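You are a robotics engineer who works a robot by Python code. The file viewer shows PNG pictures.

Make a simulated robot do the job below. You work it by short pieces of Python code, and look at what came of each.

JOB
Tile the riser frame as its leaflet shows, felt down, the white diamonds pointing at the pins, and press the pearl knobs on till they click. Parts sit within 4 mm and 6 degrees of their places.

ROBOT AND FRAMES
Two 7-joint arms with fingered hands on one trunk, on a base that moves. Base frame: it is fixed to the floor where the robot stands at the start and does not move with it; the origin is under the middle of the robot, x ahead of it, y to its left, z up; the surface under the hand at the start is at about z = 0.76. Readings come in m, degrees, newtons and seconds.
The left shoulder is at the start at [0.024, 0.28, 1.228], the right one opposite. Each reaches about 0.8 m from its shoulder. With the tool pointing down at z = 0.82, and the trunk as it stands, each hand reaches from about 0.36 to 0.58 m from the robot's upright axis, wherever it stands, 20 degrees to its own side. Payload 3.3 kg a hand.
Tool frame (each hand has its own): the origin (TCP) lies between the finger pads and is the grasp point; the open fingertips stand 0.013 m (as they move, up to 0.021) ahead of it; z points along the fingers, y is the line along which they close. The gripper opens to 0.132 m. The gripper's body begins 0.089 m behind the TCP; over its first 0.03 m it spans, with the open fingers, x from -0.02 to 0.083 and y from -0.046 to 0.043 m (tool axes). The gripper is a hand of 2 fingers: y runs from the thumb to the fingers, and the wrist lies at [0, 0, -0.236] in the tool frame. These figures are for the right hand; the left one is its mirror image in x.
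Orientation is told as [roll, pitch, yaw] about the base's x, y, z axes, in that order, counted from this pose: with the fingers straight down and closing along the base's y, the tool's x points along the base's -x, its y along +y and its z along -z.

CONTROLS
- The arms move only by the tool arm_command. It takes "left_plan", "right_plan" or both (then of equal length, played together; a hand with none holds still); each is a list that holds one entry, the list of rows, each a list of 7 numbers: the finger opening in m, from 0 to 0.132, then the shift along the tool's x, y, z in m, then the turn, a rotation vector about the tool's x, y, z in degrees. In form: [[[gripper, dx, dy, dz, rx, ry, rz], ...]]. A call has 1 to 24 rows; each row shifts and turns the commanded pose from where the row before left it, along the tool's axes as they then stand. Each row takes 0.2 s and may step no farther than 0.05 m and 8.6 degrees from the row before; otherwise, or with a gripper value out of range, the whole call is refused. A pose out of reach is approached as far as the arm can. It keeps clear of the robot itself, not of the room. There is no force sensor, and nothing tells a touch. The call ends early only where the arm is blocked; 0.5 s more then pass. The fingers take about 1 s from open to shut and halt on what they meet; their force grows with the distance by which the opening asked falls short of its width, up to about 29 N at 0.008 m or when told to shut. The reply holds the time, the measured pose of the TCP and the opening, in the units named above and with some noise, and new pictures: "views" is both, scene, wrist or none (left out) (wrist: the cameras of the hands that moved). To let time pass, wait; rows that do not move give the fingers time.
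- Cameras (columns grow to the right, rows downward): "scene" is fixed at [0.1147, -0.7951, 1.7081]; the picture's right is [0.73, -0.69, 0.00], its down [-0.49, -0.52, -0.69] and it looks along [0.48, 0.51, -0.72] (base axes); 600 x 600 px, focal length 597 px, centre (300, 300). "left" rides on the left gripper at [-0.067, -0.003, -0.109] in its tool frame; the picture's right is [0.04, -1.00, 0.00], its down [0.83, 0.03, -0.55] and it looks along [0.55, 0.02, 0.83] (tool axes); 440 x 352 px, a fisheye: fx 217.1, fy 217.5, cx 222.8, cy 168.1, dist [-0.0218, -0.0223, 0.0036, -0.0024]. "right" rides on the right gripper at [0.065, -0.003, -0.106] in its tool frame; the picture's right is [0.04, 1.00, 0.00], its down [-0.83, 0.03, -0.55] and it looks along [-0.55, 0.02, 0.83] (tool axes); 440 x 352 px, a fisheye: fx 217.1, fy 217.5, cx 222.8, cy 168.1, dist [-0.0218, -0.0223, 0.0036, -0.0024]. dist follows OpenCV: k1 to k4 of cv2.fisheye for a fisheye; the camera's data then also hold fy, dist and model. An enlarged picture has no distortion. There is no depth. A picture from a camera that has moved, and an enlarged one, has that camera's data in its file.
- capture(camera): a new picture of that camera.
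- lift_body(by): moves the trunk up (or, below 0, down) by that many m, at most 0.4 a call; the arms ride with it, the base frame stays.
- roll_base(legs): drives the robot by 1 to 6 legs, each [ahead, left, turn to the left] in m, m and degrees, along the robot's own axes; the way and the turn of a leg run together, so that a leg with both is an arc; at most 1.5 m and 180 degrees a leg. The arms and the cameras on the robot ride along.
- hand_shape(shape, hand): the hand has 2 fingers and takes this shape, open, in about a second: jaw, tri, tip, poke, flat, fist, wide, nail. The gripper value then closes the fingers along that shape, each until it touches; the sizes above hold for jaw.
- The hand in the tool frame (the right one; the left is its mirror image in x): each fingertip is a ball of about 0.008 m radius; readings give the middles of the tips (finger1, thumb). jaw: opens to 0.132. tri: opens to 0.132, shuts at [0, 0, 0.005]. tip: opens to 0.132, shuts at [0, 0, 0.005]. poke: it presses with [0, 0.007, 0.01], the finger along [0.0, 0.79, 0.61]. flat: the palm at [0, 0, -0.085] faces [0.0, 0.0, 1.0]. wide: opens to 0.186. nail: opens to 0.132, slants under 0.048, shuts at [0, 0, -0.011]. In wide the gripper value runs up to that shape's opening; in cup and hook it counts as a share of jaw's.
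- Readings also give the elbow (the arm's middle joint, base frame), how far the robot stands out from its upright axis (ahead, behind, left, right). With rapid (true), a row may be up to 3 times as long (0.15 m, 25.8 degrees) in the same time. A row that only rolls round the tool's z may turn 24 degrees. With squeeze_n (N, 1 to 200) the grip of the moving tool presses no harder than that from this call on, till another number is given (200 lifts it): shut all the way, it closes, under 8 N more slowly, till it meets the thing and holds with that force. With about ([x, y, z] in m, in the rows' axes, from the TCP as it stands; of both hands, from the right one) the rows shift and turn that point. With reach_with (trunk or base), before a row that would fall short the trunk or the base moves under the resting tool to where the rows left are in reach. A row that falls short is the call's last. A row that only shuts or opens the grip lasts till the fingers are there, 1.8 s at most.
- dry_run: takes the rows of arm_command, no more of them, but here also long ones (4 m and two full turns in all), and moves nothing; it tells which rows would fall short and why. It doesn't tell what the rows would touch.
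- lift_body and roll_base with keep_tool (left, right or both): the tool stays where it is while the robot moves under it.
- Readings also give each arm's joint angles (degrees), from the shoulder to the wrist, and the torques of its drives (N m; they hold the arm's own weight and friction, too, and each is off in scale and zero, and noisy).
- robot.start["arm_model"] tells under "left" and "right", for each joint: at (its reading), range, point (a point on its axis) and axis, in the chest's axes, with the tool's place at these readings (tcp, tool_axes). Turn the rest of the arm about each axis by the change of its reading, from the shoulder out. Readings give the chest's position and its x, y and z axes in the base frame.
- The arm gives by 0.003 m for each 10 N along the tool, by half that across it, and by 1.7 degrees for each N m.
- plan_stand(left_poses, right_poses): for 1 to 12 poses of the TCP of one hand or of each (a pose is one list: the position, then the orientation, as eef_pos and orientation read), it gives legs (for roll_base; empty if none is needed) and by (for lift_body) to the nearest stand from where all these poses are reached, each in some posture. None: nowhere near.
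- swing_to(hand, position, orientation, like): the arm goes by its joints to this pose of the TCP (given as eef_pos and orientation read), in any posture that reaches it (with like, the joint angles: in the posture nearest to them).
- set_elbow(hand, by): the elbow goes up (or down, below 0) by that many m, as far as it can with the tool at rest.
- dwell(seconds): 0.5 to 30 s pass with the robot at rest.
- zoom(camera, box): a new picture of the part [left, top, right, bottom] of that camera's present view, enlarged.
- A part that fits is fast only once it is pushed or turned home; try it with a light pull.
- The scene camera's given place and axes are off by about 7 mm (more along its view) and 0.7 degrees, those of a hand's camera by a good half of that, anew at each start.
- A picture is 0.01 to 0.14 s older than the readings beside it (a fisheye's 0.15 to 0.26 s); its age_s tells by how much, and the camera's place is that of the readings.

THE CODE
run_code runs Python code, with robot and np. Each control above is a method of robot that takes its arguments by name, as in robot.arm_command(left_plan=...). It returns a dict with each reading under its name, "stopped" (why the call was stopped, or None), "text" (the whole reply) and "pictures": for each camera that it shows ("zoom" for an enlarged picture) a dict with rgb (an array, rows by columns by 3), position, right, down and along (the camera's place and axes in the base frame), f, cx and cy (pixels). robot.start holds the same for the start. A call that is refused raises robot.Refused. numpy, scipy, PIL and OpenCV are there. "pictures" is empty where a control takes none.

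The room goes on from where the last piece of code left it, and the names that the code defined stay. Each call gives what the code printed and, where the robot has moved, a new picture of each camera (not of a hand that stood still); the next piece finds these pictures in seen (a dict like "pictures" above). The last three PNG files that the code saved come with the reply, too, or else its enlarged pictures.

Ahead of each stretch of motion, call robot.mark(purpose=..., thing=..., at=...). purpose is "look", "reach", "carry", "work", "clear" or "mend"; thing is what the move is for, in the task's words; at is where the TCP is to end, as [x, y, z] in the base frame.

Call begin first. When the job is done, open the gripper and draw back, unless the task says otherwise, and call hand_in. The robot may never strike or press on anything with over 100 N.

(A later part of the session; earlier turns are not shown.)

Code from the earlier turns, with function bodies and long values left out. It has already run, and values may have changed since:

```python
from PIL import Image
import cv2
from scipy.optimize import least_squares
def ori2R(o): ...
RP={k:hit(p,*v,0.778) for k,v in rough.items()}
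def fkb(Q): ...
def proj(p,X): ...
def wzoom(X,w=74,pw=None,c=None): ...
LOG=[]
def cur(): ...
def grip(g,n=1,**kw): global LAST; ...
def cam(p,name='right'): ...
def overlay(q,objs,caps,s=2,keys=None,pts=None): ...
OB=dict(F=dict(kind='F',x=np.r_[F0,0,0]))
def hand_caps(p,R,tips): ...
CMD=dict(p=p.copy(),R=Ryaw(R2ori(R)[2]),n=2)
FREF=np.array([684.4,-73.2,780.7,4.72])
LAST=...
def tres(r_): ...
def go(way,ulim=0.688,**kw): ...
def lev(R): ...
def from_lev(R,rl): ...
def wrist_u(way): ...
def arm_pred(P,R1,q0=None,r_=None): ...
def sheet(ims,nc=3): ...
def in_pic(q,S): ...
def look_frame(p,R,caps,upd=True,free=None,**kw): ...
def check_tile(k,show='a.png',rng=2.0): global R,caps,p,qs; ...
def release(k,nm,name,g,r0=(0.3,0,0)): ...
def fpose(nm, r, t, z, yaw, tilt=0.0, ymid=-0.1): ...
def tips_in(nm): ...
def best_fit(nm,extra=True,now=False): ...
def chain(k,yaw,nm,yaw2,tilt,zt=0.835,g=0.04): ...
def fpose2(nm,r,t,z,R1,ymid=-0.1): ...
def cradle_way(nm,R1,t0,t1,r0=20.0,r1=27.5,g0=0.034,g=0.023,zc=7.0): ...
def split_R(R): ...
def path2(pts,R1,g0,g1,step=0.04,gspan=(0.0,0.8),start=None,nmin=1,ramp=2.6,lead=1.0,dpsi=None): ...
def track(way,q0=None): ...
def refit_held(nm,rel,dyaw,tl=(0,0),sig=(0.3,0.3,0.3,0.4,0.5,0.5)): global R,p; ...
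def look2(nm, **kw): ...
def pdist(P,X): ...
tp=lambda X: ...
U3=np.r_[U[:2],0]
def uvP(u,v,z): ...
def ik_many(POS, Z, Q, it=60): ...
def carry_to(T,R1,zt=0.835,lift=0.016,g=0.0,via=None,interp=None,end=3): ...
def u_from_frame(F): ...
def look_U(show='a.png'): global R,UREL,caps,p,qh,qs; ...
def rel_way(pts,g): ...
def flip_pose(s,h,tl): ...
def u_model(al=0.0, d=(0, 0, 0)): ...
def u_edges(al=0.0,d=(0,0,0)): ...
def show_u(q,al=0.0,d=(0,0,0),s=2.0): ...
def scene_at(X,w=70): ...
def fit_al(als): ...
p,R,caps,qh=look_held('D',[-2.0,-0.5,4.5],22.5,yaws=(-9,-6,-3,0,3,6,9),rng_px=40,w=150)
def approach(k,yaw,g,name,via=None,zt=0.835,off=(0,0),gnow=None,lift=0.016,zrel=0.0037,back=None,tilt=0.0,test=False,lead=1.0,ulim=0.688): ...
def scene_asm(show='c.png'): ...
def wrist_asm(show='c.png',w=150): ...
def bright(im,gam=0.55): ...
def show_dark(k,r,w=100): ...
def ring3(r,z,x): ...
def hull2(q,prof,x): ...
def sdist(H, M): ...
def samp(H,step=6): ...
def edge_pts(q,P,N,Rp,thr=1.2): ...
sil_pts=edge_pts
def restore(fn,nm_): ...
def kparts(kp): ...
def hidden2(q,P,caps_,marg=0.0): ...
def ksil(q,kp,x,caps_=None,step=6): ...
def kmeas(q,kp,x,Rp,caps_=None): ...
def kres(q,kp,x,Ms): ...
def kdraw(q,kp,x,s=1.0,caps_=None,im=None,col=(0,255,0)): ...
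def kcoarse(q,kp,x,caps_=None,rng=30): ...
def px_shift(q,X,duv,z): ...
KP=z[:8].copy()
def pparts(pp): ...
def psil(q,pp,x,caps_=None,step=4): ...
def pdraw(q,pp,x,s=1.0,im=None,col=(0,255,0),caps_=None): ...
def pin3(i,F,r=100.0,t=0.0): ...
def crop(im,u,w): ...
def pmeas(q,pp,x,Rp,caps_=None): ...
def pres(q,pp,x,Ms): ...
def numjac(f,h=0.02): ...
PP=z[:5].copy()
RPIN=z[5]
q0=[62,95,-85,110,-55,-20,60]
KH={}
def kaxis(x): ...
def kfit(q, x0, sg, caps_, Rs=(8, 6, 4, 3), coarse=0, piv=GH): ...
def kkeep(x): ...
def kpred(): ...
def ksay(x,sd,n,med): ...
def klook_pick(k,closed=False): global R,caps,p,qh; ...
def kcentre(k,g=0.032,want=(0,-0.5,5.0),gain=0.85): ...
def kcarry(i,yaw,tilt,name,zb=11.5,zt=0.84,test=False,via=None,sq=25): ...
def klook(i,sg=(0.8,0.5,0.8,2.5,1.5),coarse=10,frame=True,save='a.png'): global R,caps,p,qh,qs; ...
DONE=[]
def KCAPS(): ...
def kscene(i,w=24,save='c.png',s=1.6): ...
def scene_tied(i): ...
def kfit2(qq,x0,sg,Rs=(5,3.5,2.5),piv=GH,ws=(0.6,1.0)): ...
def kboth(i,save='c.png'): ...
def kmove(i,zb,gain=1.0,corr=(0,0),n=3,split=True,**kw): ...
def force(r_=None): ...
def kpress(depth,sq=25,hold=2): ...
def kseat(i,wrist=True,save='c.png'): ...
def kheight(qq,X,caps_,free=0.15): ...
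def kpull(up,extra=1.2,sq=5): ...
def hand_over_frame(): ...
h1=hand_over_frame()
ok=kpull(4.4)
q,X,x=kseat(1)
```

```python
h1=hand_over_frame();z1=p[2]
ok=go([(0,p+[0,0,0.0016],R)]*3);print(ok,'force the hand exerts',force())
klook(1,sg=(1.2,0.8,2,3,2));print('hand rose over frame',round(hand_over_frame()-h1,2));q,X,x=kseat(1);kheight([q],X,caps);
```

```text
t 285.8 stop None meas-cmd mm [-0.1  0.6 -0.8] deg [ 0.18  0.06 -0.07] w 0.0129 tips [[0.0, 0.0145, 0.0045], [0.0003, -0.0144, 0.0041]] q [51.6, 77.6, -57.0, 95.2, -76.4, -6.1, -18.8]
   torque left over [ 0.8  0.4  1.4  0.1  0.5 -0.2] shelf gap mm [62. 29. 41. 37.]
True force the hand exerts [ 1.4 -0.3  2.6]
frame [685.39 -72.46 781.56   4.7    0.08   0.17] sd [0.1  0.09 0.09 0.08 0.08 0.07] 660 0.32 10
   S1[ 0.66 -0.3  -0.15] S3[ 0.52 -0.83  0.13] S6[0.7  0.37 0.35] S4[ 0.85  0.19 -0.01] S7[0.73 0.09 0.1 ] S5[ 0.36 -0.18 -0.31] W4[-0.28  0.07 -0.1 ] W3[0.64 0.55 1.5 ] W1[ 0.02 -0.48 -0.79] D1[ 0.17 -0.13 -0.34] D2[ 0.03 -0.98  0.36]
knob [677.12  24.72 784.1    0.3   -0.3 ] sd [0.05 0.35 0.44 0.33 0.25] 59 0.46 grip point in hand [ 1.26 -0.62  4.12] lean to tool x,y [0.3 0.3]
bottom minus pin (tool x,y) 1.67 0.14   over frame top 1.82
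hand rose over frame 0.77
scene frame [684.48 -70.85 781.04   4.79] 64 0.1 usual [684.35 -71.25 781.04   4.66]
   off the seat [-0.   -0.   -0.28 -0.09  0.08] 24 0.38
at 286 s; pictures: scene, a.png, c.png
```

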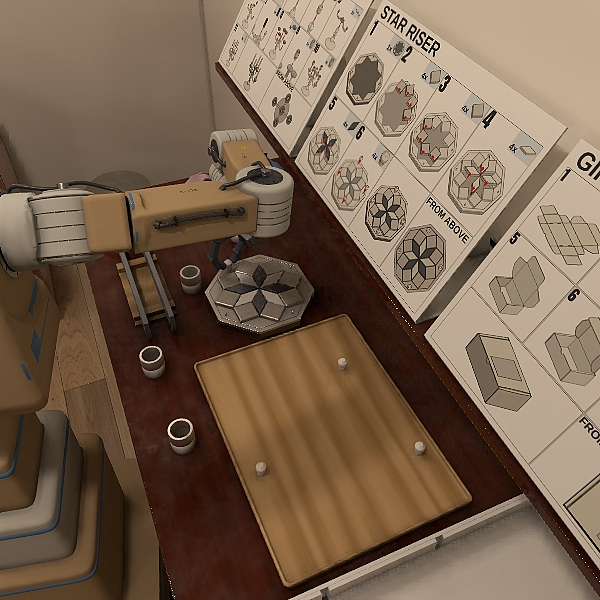

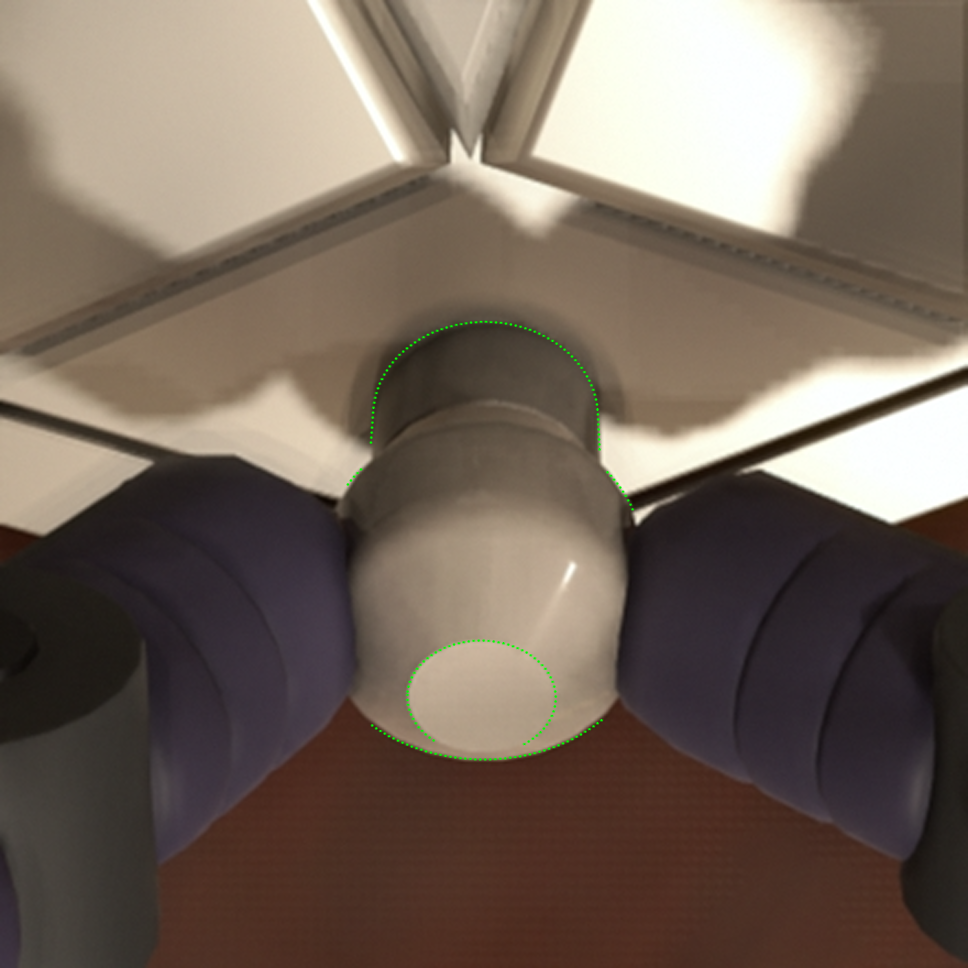

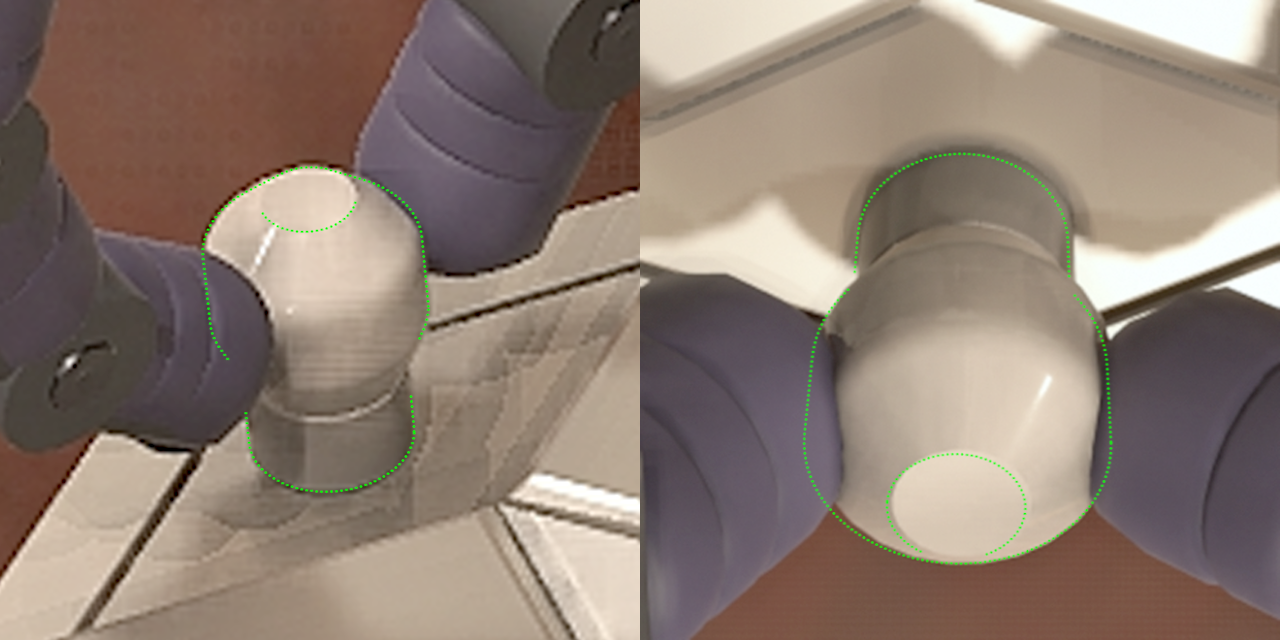

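```python
CAL=[(qh,pin3(1,OB['F']['x'],RPIN),caps,'closed')]
robot.mark(purpose='clear',thing='pearl knob 1',at=[0.677,0.025,0.84])
grip(0.032)
p,R=cur();caps=hand_caps(p,R,LAST['right_fingertips']);DONE.append(1)
qs=look_frame(p,R,caps+KCAPS());X=pin3(1,OB['F']['x'],RPIN);qh=cam(wzoom((X+[0,0,13])/1000,72));CAL.append((qh,X,caps,'open'))
x,sd,n,med=kfit(qh,np.r_[X+[0,0,PP[1]],0,0],[3,3,3,0.05,0.05],caps);print('open fit minus seat',(lev(R).T@(x[:3]-X-[0,0,PP[1]])).round(2),sd.round(2),n,round(med,2))
Image.fromarray(kdraw(qh,KP,np.r_[X+[0,0,PP[1]],0,0],2.2,caps)).save('a.png')
q,X,x=kseat(1,wrist=False);kheight([q],X,caps)
for qq,X_,cs,nm_ in CAL:
    z=np.r_[KP,0,0];mu=z.copy();sg=np.r_[0.3,0.1,0.1,0.3,0.1,0.3,0.3,0.5,0.3,0.3];xx=lambda z:np.r_[X_+[z[8],z[9],PP[1]],0,0]
    for Rp in (6,4,3):
        Ms=kmeas(qq,z[:8],xx(z),Rp,cs);f=lambda z:np.r_[kres(qq,z[:8],xx(z),Ms)*0.6,(z-mu)/sg];z=least_squares(f,z,loss='cauchy',jac=numjac(f),max_nfev=5).x
    print(nm_,z.round(2),'was',KP.round(2))
```

```text
grip t 286.8 None w 0.0312 [[0.0002, 0.0236, 0.0064], [-0.0003, -0.0245, 0.0048]]
frame [685.23 -74.12 780.31   4.74   0.07   0.18] sd [0.1  0.09 0.09 0.08 0.08 0.07] 649 0.3 10
   S1[ 0.63 -0.3  -0.07] S3[ 0.5  -0.83  0.16] S6[0.7  0.35 0.29] S4[ 0.84  0.07 -0.07] S7[0.73 0.16 0.15] S5[ 0.38 -0.19 -0.31] W4[-0.33  0.06 -0.07] W3[0.64 0.59 1.54] W1[ 0.03 -0.4  -0.96] D1[ 0.13 -0.13 -0.28] D2[ 0.03 -1.    0.34]
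open fit minus seat [ 1.17  0.27 -1.08] [0.03 0.23 0.31 0.05 0.05] 71 0.29
scene frame [684.47 -70.85 781.04   4.78] 64 0.09 usual [684.35 -71.25 781.04   4.66]
   off the seat [ 0.   -0.   -0.45 -0.26  0.23] 39 0.41
closed [ 7.18  8.66  6.79  9.07 14.31 21.8   3.98 26.88 -0.26 -0.25] was [ 6.88  8.66  6.79  9.03 14.32 21.67  3.96 26.96]
open [ 7.02  8.66  6.79  9.09 14.31 21.9   3.99 27.06 -0.28 -0.38] was [ 6.88  8.66  6.79  9.03 14.32 21.67  3.96 26.96]
at 287 s; pictures: scene, right, a.png, c.png
```

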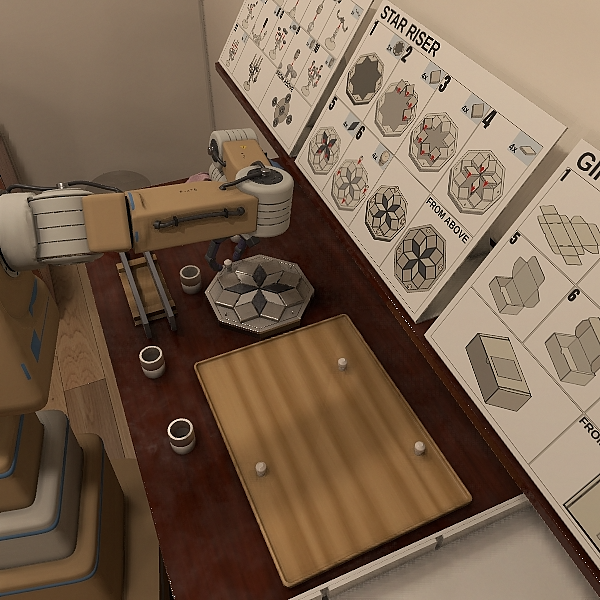

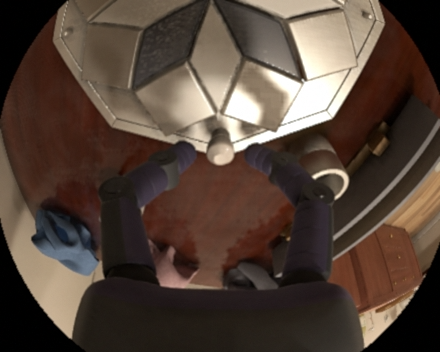

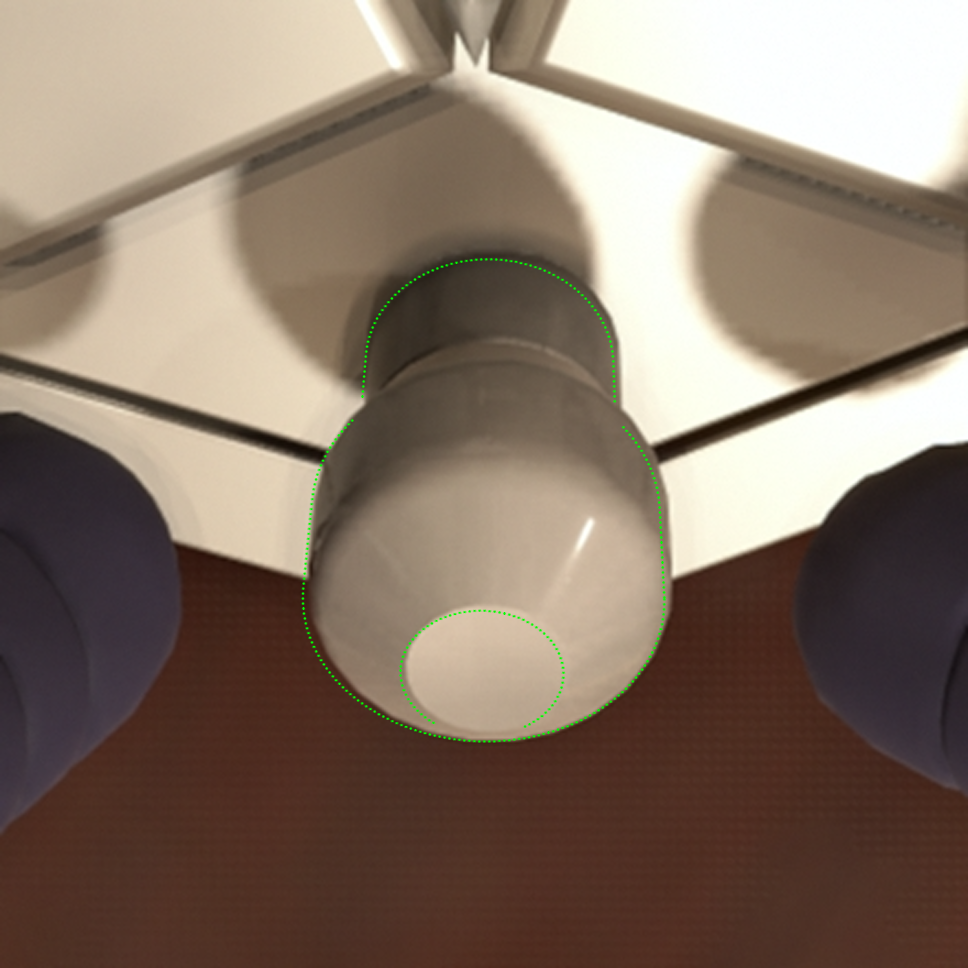

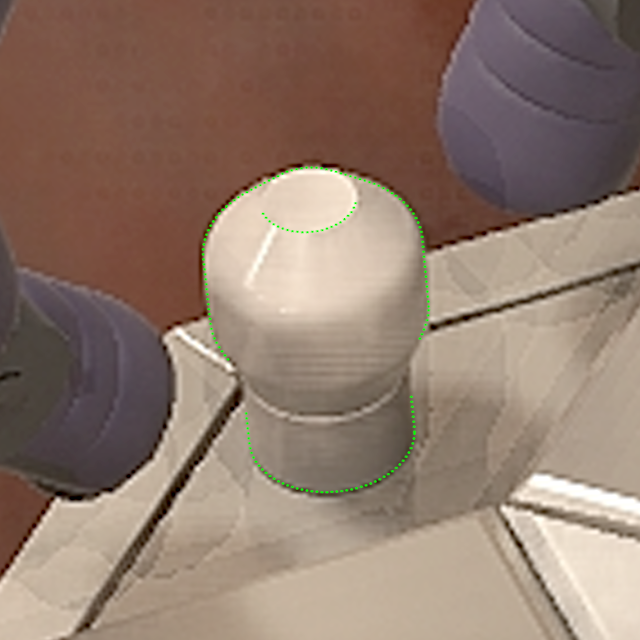

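```python
KP=np.array([7.03,8.66,6.79,9.09,14.31,21.88,4.0,27.03])
for qq,X_,cs,nm_ in CAL:
    x,sd,n,med=kfit(qq,np.r_[X_+[0,0,PP[1]],0,0],[3,3,3,2,2],cs);print(nm_,(lev(R).T@(x[:3]-X_-[0,0,PP[1]])).round(2),x[3:].round(2),sd.round(2),n,round(med,2))
def kapproach(k,yaw,tilt,name,test=False,zt=0.845,via=None,lift=0.022,off=(0,0.3),zrel=-0.0028):
    return approach(k,yaw,0.032,name,gnow=0.032,zrel=zrel,off=off,tilt=tilt,test=test,zt=zt,via=via,lift=lift)
for yw,tl in ((-15,-28),(-5,-29)):
    way=kapproach('K4',yw,tl,'pearl knob 2',test=True);track(way)
print(np.array([w[1] for w in way]).round(3).tolist());print(wrist_u(way).round(3))
for yw in (-10,0,5):
    Rq=ori2R([0,-29,yw]);X=pin3(0,np.r_[FREF[:4],0,0],RPIN)/1000
    for z in (0.05,0.02): print(yw,z,round((X+[0,0,z]-0.236*Rq[:,2])@U3,3),arm_pred(X+[0,0,z],Rq,q0)[:2])
```

```text
closed [ 0.56  0.16 -0.22] [-0.04 -0.29] [0.05 0.37 0.46 0.34 0.25] 57 0.37
open [0.33 0.21 0.11] [-0.11 -0.25] [0.04 0.28 0.36 0.29 0.23] 86 0.47
22 0.675 every row is in reach
least shelf gaps [29. 28. 41. 37.] at rows [13  0  0  0] end [  90.   142.9 -130.9   67.3  -22.    13.3    9.5] [ 66.  42.  97. 193.]
22 0.674 every row is in reach
least shelf gaps [30. 28. 41. 37.] at rows [13  0  0  0] end [  92.4  142.8 -131.8   61.   -21.5   22.1   -2.2] [ 67.  44.  97. 192.]
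[[0.676, 0.025, 0.817], [0.676, 0.025, 0.83], [0.675, 0.01, 0.835], [0.673, -0.023, 0.839], [0.67, -0.067, 0.841], [0.667, -0.112, 0.843], [0.664, -0.157, 0.844], [0.661, -0.202, 0.845], [0.657, -0.247, 0.845], [0.654, -0.291, 0.845], [0.651, -0.336, 0.844], [0.648, -0.381, 0.843], [0.645, -0.426, 0.841], [0.642, -0.47, 0.838], [0.638, -0.515, 0.834], [0.637, -0.543, 0.819], [0.636, -0.553, 0.807], [0.636, -0.553, 0.798], [0.636, -0.553, 0.791], [0.636, -0.553, 0.789], [0.636, -0.553, 0.789], [0.636, -0.553, 0.789]]
[0.641 0.641 0.639 0.638 0.641 0.644 0.647 0.65  0.654 0.657 0.66  0.663 0.667 0.67  0.674 0.673 0.673 0.673 0.673 0.673 0.673 0.673]
-10 0.05 0.647 (array([ 67.7,  84.5, -82.2,  99.4, -69.5, -33.5,  79.7]), array([59., 24., 39., 38.]))
-10 0.02 0.647 (array([ 64.2,  82.7, -85.1,  96.6, -62.1, -34.4,  77.8]), array([76., 22., 35., 37.]))
0 0.05 0.652 (array([ 64.9,  89.4, -82.2, 102.4, -60.1, -31.3,  66. ]), array([54., 20., 37., 41.]))
0 0.02 0.652 (array([ 61.6,  87.3, -85.6,  99.6, -52.6, -32.2,  64.2]), array([72., 18., 33., 39.]))
5 0.05 0.656 (array([ 63.9,  91.7, -82.8, 103.4, -55.3, -29.5,  59. ]), array([51., 17., 36., 43.]))
5 0.02 0.656 (array([ 60.6,  89.4, -86.4, 100.5, -47.8, -30.3,  57.3]), array([70., 16., 31., 41.]))
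at 287 s; pictures: scene
```

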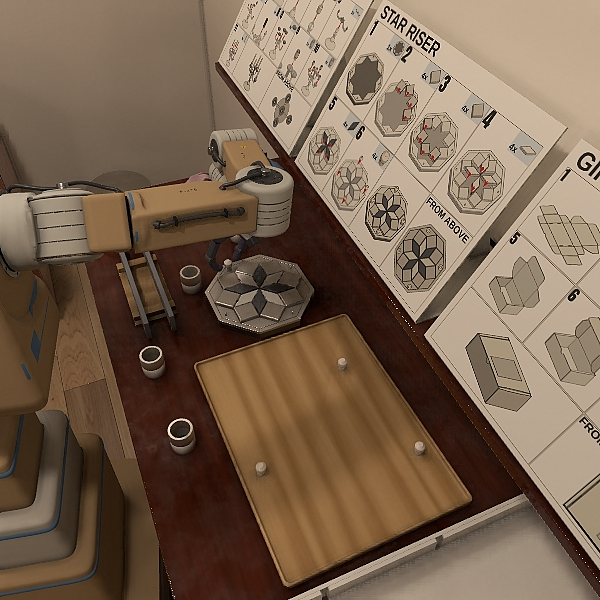

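```python
ok=kapproach('K4',-8,-29,'pearl knob 2',off=(-0.5,0.3))
print(ok)
if ok: klook_pick('K4')
```

```text
t 291.3 stop None meas-cmd mm [-0.9  0.1  2.4] deg [-0.11 -0.13  0.29] w 0.0313 tips [[0.0002, 0.0236, 0.0064], [-0.0003, -0.0245, 0.0048]] q [88.8, 142.7, -134.2, 65.2, -16.6, 19.8, 5.0]
   torque left over [-0.3 -1.1  0.1  0.1 -0.1 -0.1] shelf gap mm [ 67.  48. 101. 194.]
True
knob [ 640.63 -553.89  765.15   -0.     -0.  ] sd [0.31 0.05 0.18 0.05 0.05] 77 0.48 grip point in hand [-3.81 -0.26  7.55] lean to tool x,y [0. 0.]
at 291 s; pictures: scene, right, a.png
```

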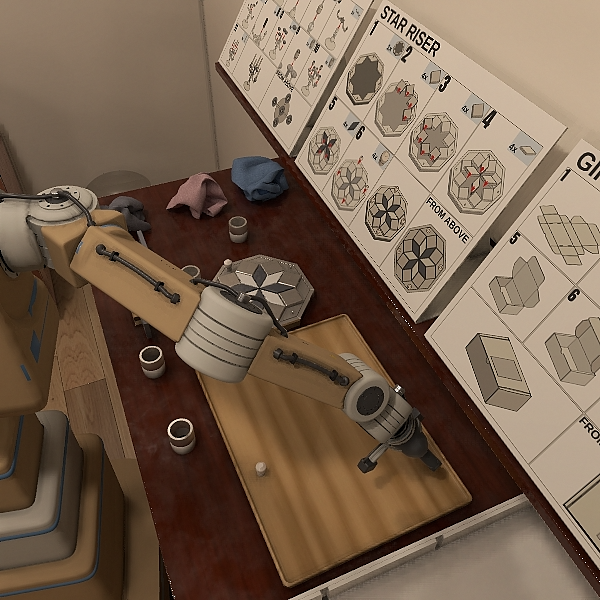

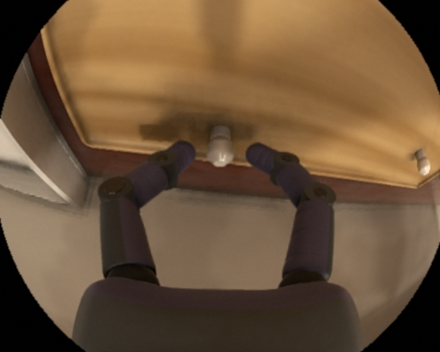

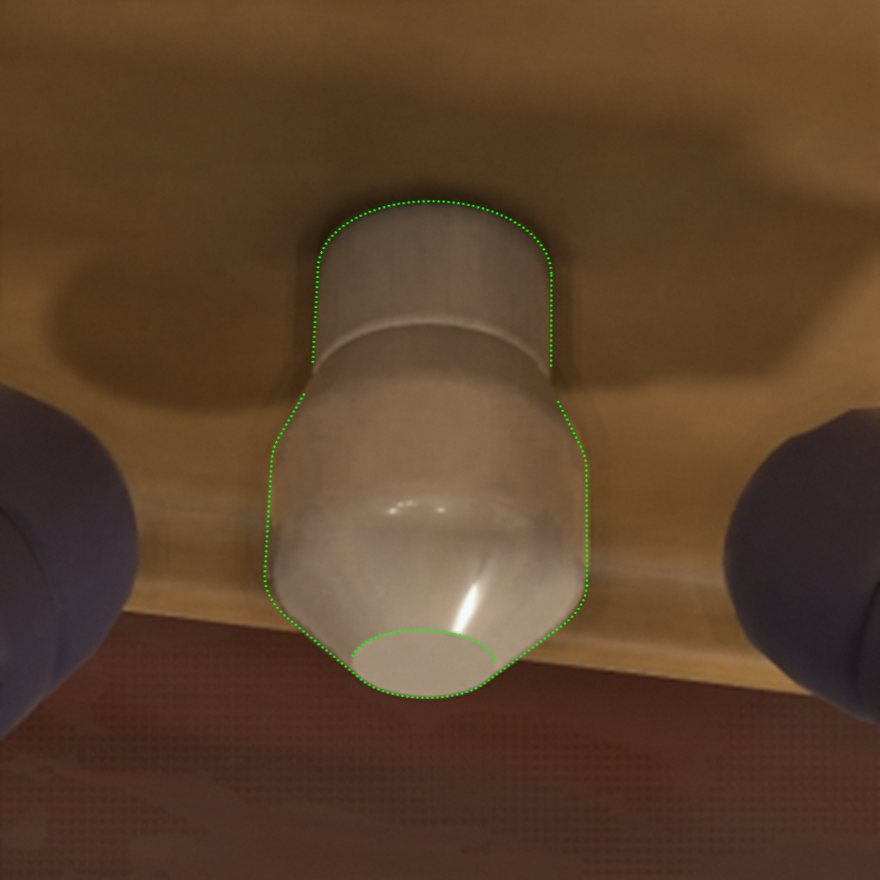

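```python
kcentre('K4',want=(-0.3,-0.4,4.6),gain=0.9)
```

```text
t 291.8 stop None meas-cmd mm [-0.1 -0.7  0.3] deg [-0.09  0.11  0.24] w 0.0313 tips [[0.0002, 0.0236, 0.0064], [-0.0003, -0.0245, 0.0048]] q [89.7, 141.9, -134.7, 63.6, -16.7, 20.3, 4.9]
   torque left over [-0.3 -0.6  0.1  0.3 -0.2 -0.2] shelf gap mm [ 67.  46.  97. 189.]
knob [ 642.7  -554.21  762.81   -0.     -0.  ] sd [0.31 0.05 0.19 0.05 0.05] 73 0.35 grip point in hand [-2.27  0.25  6.04] lean to tool x,y [0. 0.]
at 292 s; pictures: scene, right, a.png
```

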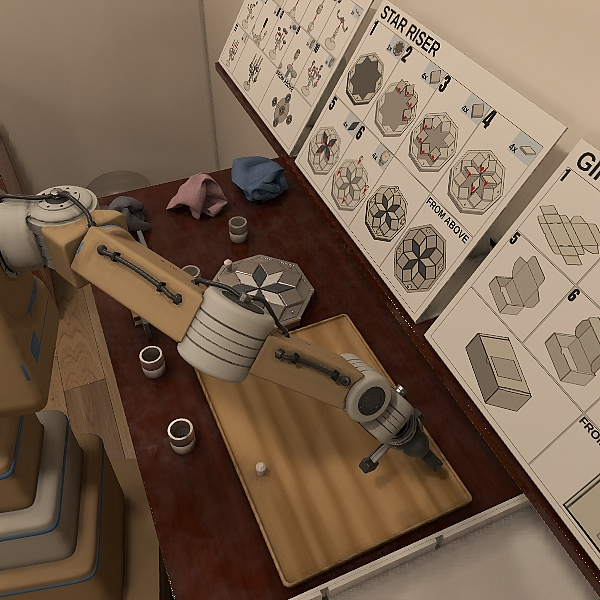

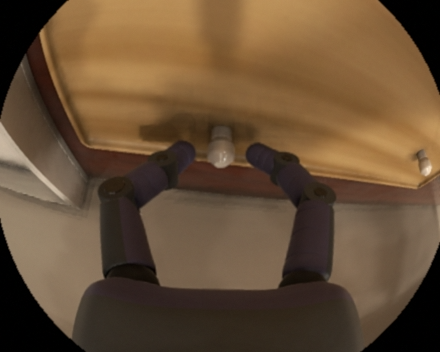

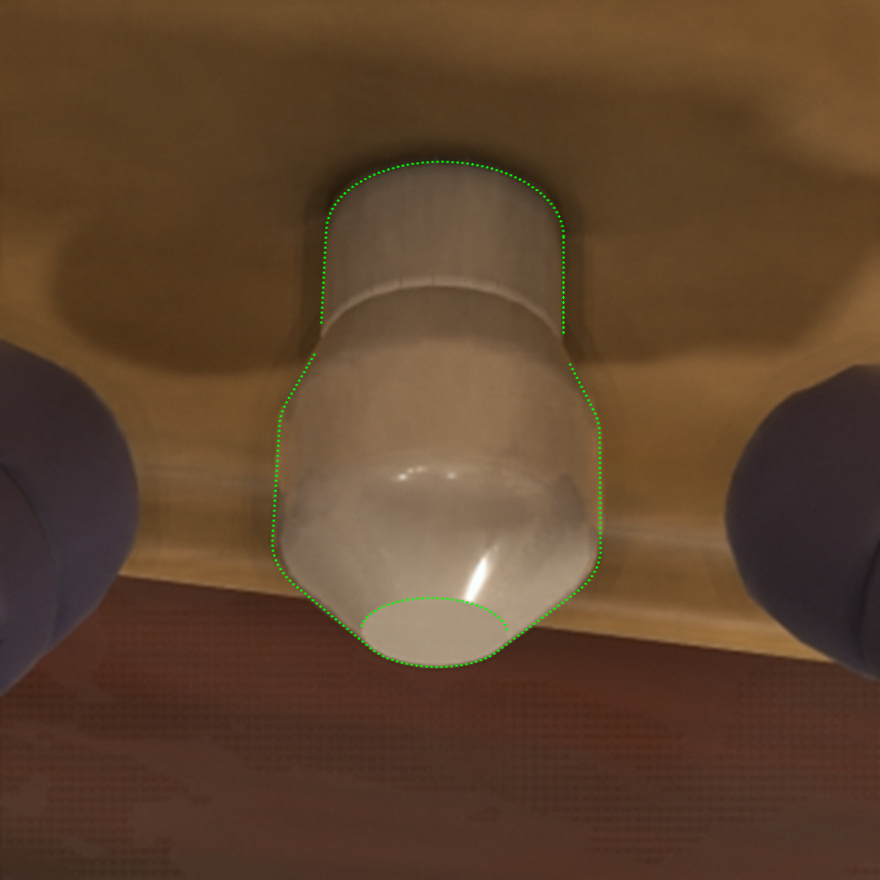

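```python
q=scene_at(RP['K4'],100)
u=proj(q,RP['K4']-[0,0,0.01])
raw=cv2.resize(q['rgb'],None,fx=3.5,fy=3.5,interpolation=cv2.INTER_CUBIC)
Image.fromarray(bright(crop(raw,u*3.5,900),0.6)).save('c.png')
ps=[]
for j in range(6):
    r_=robot.capture(camera='right');ps.append(r_['pictures']['right']['position'])
print(np.round(ps,4),p,CMD['p'],LAST['right_eef_pos'] if 'right_eef_pos' in LAST else LAST.keys())
P_,R_,a_,t_=fkb(np.array([LAST['right_joint angles']]));print('fk',P_[0])
for w_,r_,rows in LOG[-2:]:
    print(fkb(np.array([r_['right_joint angles']]))[0][0].round(4),r_['right_eef_pos'] if 'right_eef_pos' in r_ else None)
```

```text
[[ 0.5303 -0.5421  0.8492]
 [ 0.5303 -0.5421  0.8492]
 [ 0.5303 -0.5421  0.8492]
 [ 0.5303 -0.5421  0.8492]
 [ 0.5303 -0.5421  0.8492]
 [ 0.5303 -0.5421  0.8492]] [ 0.638  -0.5538  0.7879] [ 0.6381 -0.5533  0.7877] [0.6381, -0.5534, 0.7878]
fk [-0.169 -0.782 -0.395]
[-0.1697 -0.7783 -0.3924] [0.6349, -0.5527, 0.7916]
[-0.169 -0.782 -0.395] [0.6381, -0.5534, 0.7878]
at 292 s; pictures: c.png
```

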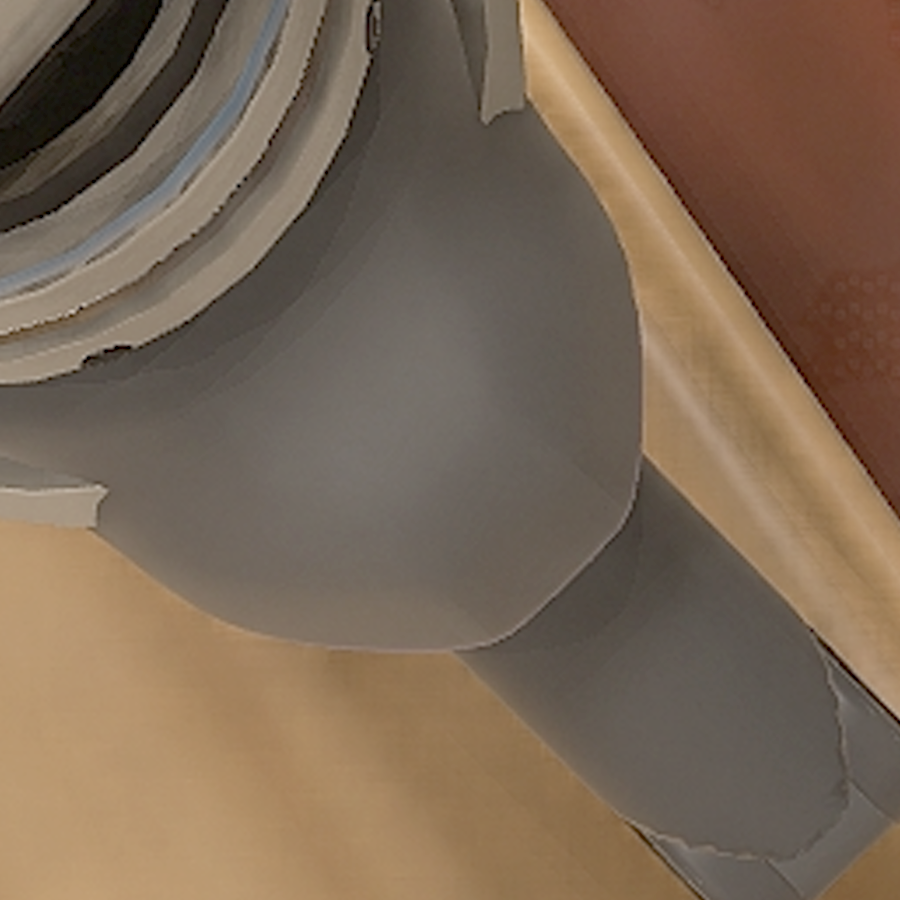

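```python
LAST=robot.dwell(seconds=0.5)
klook_pick('K4')
def kcentre(k,g=0.032,want=(0,-0.4,4.7),gain=0.85):
    d=(KH['rel']-np.array(want))*gain
    if go([(g,p+lev(R)@d/1000,R)]*4):
        RP[k][:2]=KH['x'][:2]/1000;klook_pick(k)
```

```text
knob [ 640.58 -554.22  764.08   -0.01   -0.  ] sd [0.29 0.05 0.18 0.05 0.05] 79 0.43 grip point in hand [-0.47  0.04  4.98] lean to tool x,y [0.   0.01]
at 292 s; pictures: scene, a.png
```

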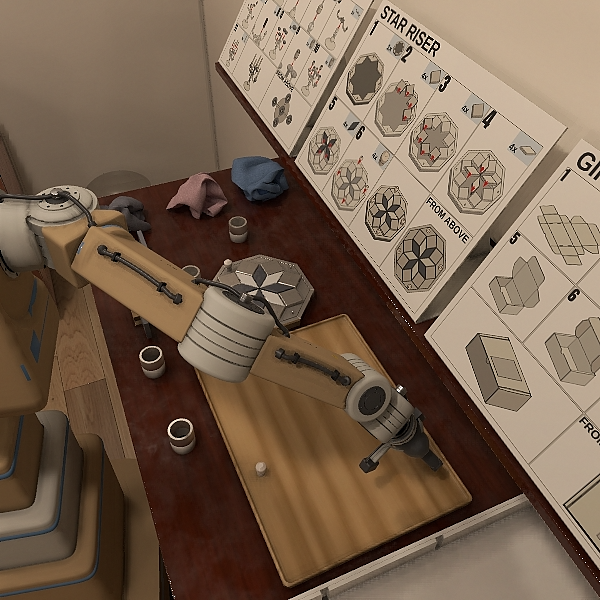

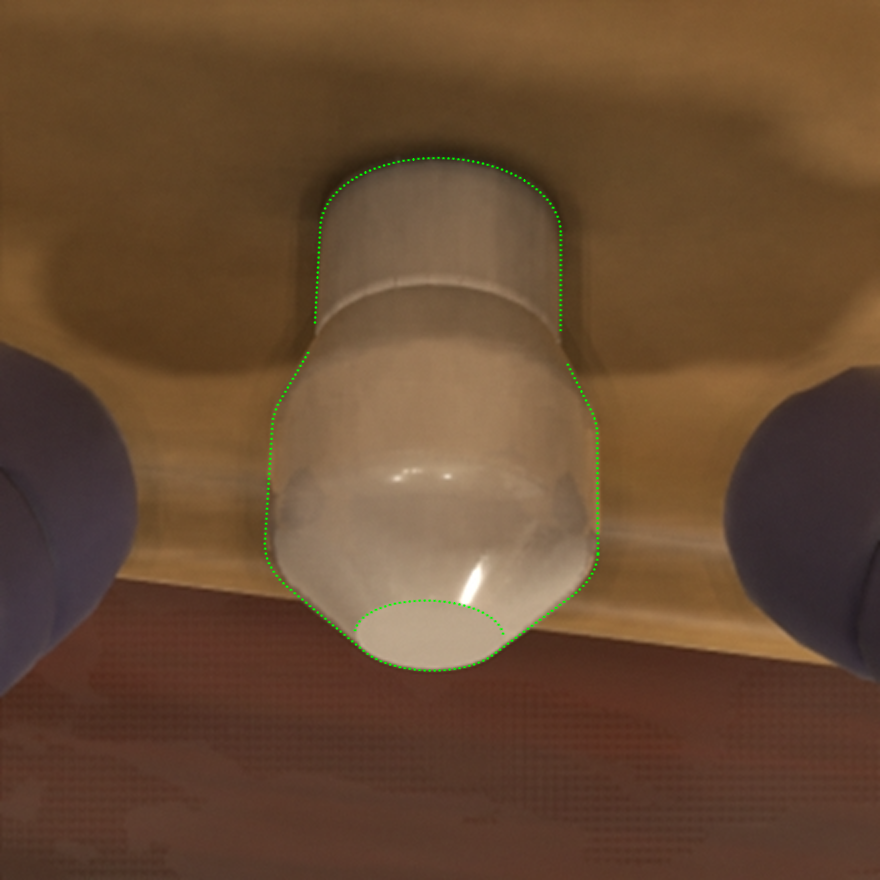

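```python
grip(0.0,squeeze_n=6);klook_pick('K4',closed=True);g_pick=KH['g'].copy()
way=kcarry(0,0,-29,'pearl knob 2 to its pin',test=True,zb=12.0,zt=0.842)
```

```text
grip t 293.5 None w 0.0146 [[0.0003, 0.0146, 0.0054], [-0.0004, -0.0153, 0.0051]]
knob [ 639.03 -554.49  765.02    0.59    0.29] sd [0.46 0.09 0.27 0.32 0.59] 60 0.27 grip point in hand [ 1.   -0.64  3.94] lean to tool x,y [-0.37 -0.55]
21 0.674 every row is in reach
least shelf gaps [34. 20. 35. 39.] at rows [ 4 16 18 18] end [ 65.   88.  -85.6 101.2 -56.9 -32.   65.7] [64. 20. 35. 39.]
[[0.638, -0.553, 0.796], [0.638, -0.553, 0.808], [0.641, -0.545, 0.82], [0.648, -0.52, 0.835], [0.66, -0.479, 0.838], [0.672, -0.438, 0.84], [0.684, -0.397, 0.841], [0.696, -0.356, 0.842], [0.708, -0.314, 0.842], [0.721, -0.273, 0.842], [0.733, -0.232, 0.842], [0.745, -0.19, 0.841], [0.757, -0.149, 0.84], [0.769, -0.108, 0.839], [0.778, -0.078, 0.836], [0.782, -0.064, 0.831], [0.782, -0.064, 0.823], [0.782, -0.064, 0.818], [0.782, -0.064, 0.816], [0.782, -0.064, 0.816], [0.782, -0.064, 0.816]]
at 294 s; pictures: scene, right, b.png
```

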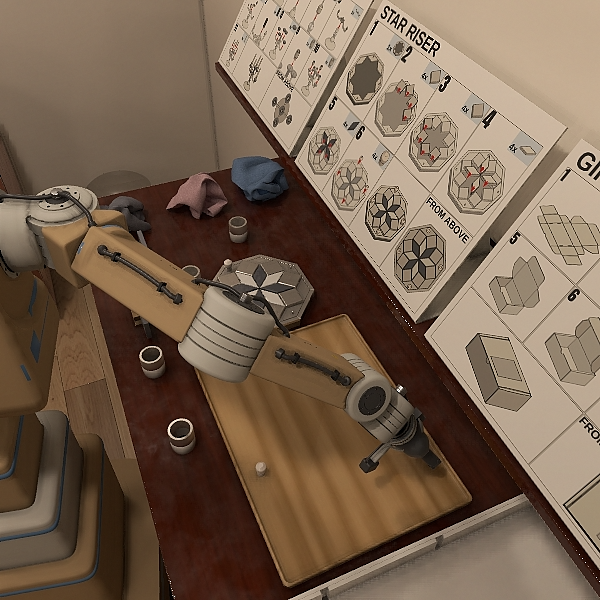

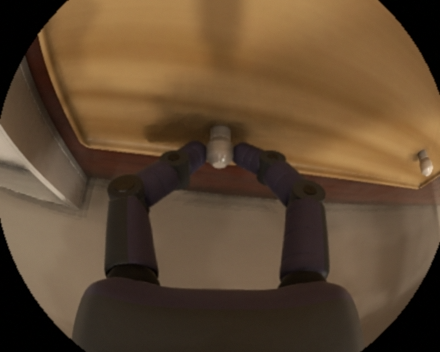

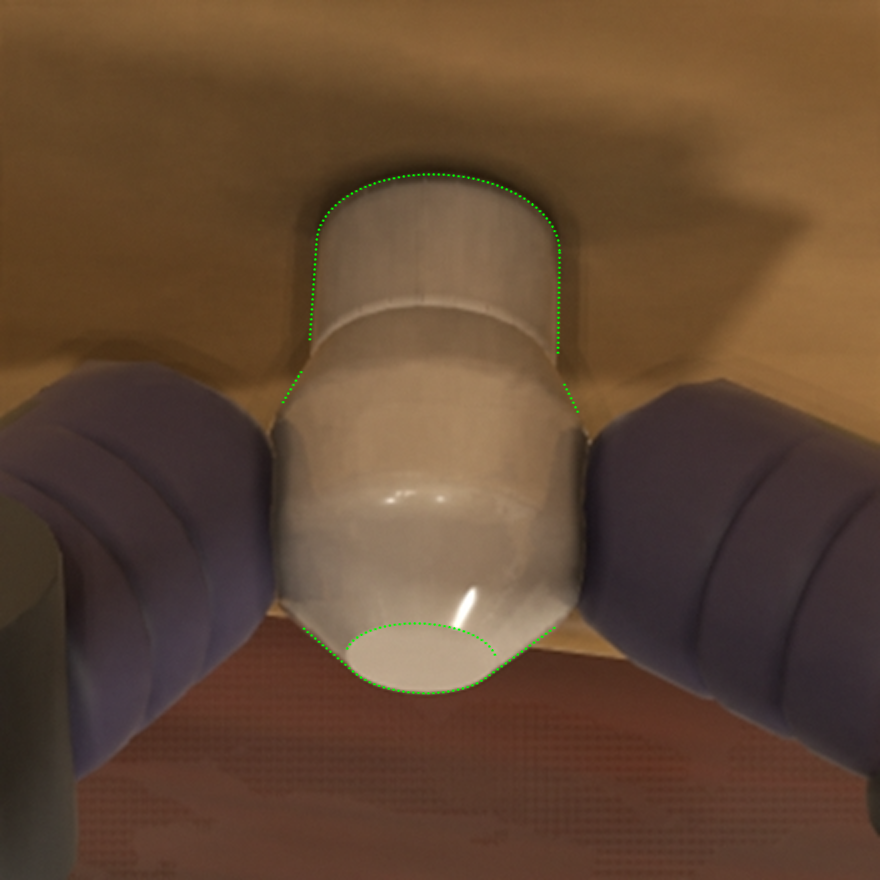

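```python
KH['g']=from_lev(R,np.array([0.4,-0.64,4.35]))
ok=kcarry(0,0,-29,'pearl knob 2 to its pin',zb=12.0,zt=0.842,sq=6)
print(ok)
if ok:
    klook(0,sg=(0.6,0.5,0.5,2.5,1.5));Image.fromarray(sheet([overlay(q,OB,caps,1.0) for q in qs[:6]])).save('b.png')
    q,X=scene_tied(0);u=proj(q,(X+[0,0,14])/1000);im=kdraw(q,KP,KH['x'],4.5,None);im=pdraw(q,PP,X,4.5,im=im,col=(255,0,0));raw=cv2.resize(q['rgb'],None,fx=4.5,fy=4.5,interpolation=cv2.INTER_CUBIC)
    Image.fromarray(np.hstack([bright(crop(raw,u*4.5,640),0.7),bright(crop(im,u*4.5,640),0.7)])).save('c.png')
```

```text
t 297.8 stop None meas-cmd mm [ 1.3 -1.  -0.3] deg [-0.12 -0.12 -0.1 ] w 0.0142 tips [[0.0003, 0.0146, 0.0054], [-0.0004, -0.0153, 0.0051]] q [64.7, 88.9, -85.0, 102.3, -57.2, -32.3, 66.0]
   torque left over [-0.  -0.1  0.1 -0.   0.   0. ] shelf gap mm [65. 23. 38. 42.]
True
frame [684.88 -74.59 781.66   4.71  -0.14  -0.02] sd [0.13 0.12 0.11 0.1  0.06 0.07] 567 0.37 10
   S4[ 0.94  0.1  -0.08] S7[ 0.31  0.34 -0.05] S8[0.39 0.04 0.3 ] S5[ 0.2   0.   -0.28] W2[ 1.04 -1.47 -0.69] W3[1.   0.56 1.25] W1[ 0.04 -0.16 -0.69] D1[-0.02 -0.29 -0.26] D3[-0.55  1.24 -0.16]
knob [784.2  -65.87 792.41  -0.09   0.01] sd [0.38 0.07 0.22 0.37 0.59] 53 0.31 grip point in hand [ 0.77 -0.41  4.34] lean to tool x,y [-0.01  0.09]
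bottom minus pin (tool x,y) -0.47 0.58   over frame top 10.12
scene frame [684.43 -70.77 781.04   4.74] 60 0.07 usual [684.35 -71.25 781.04   4.66]
at 298 s; pictures: scene, right, a.png, b.png, c.png
```

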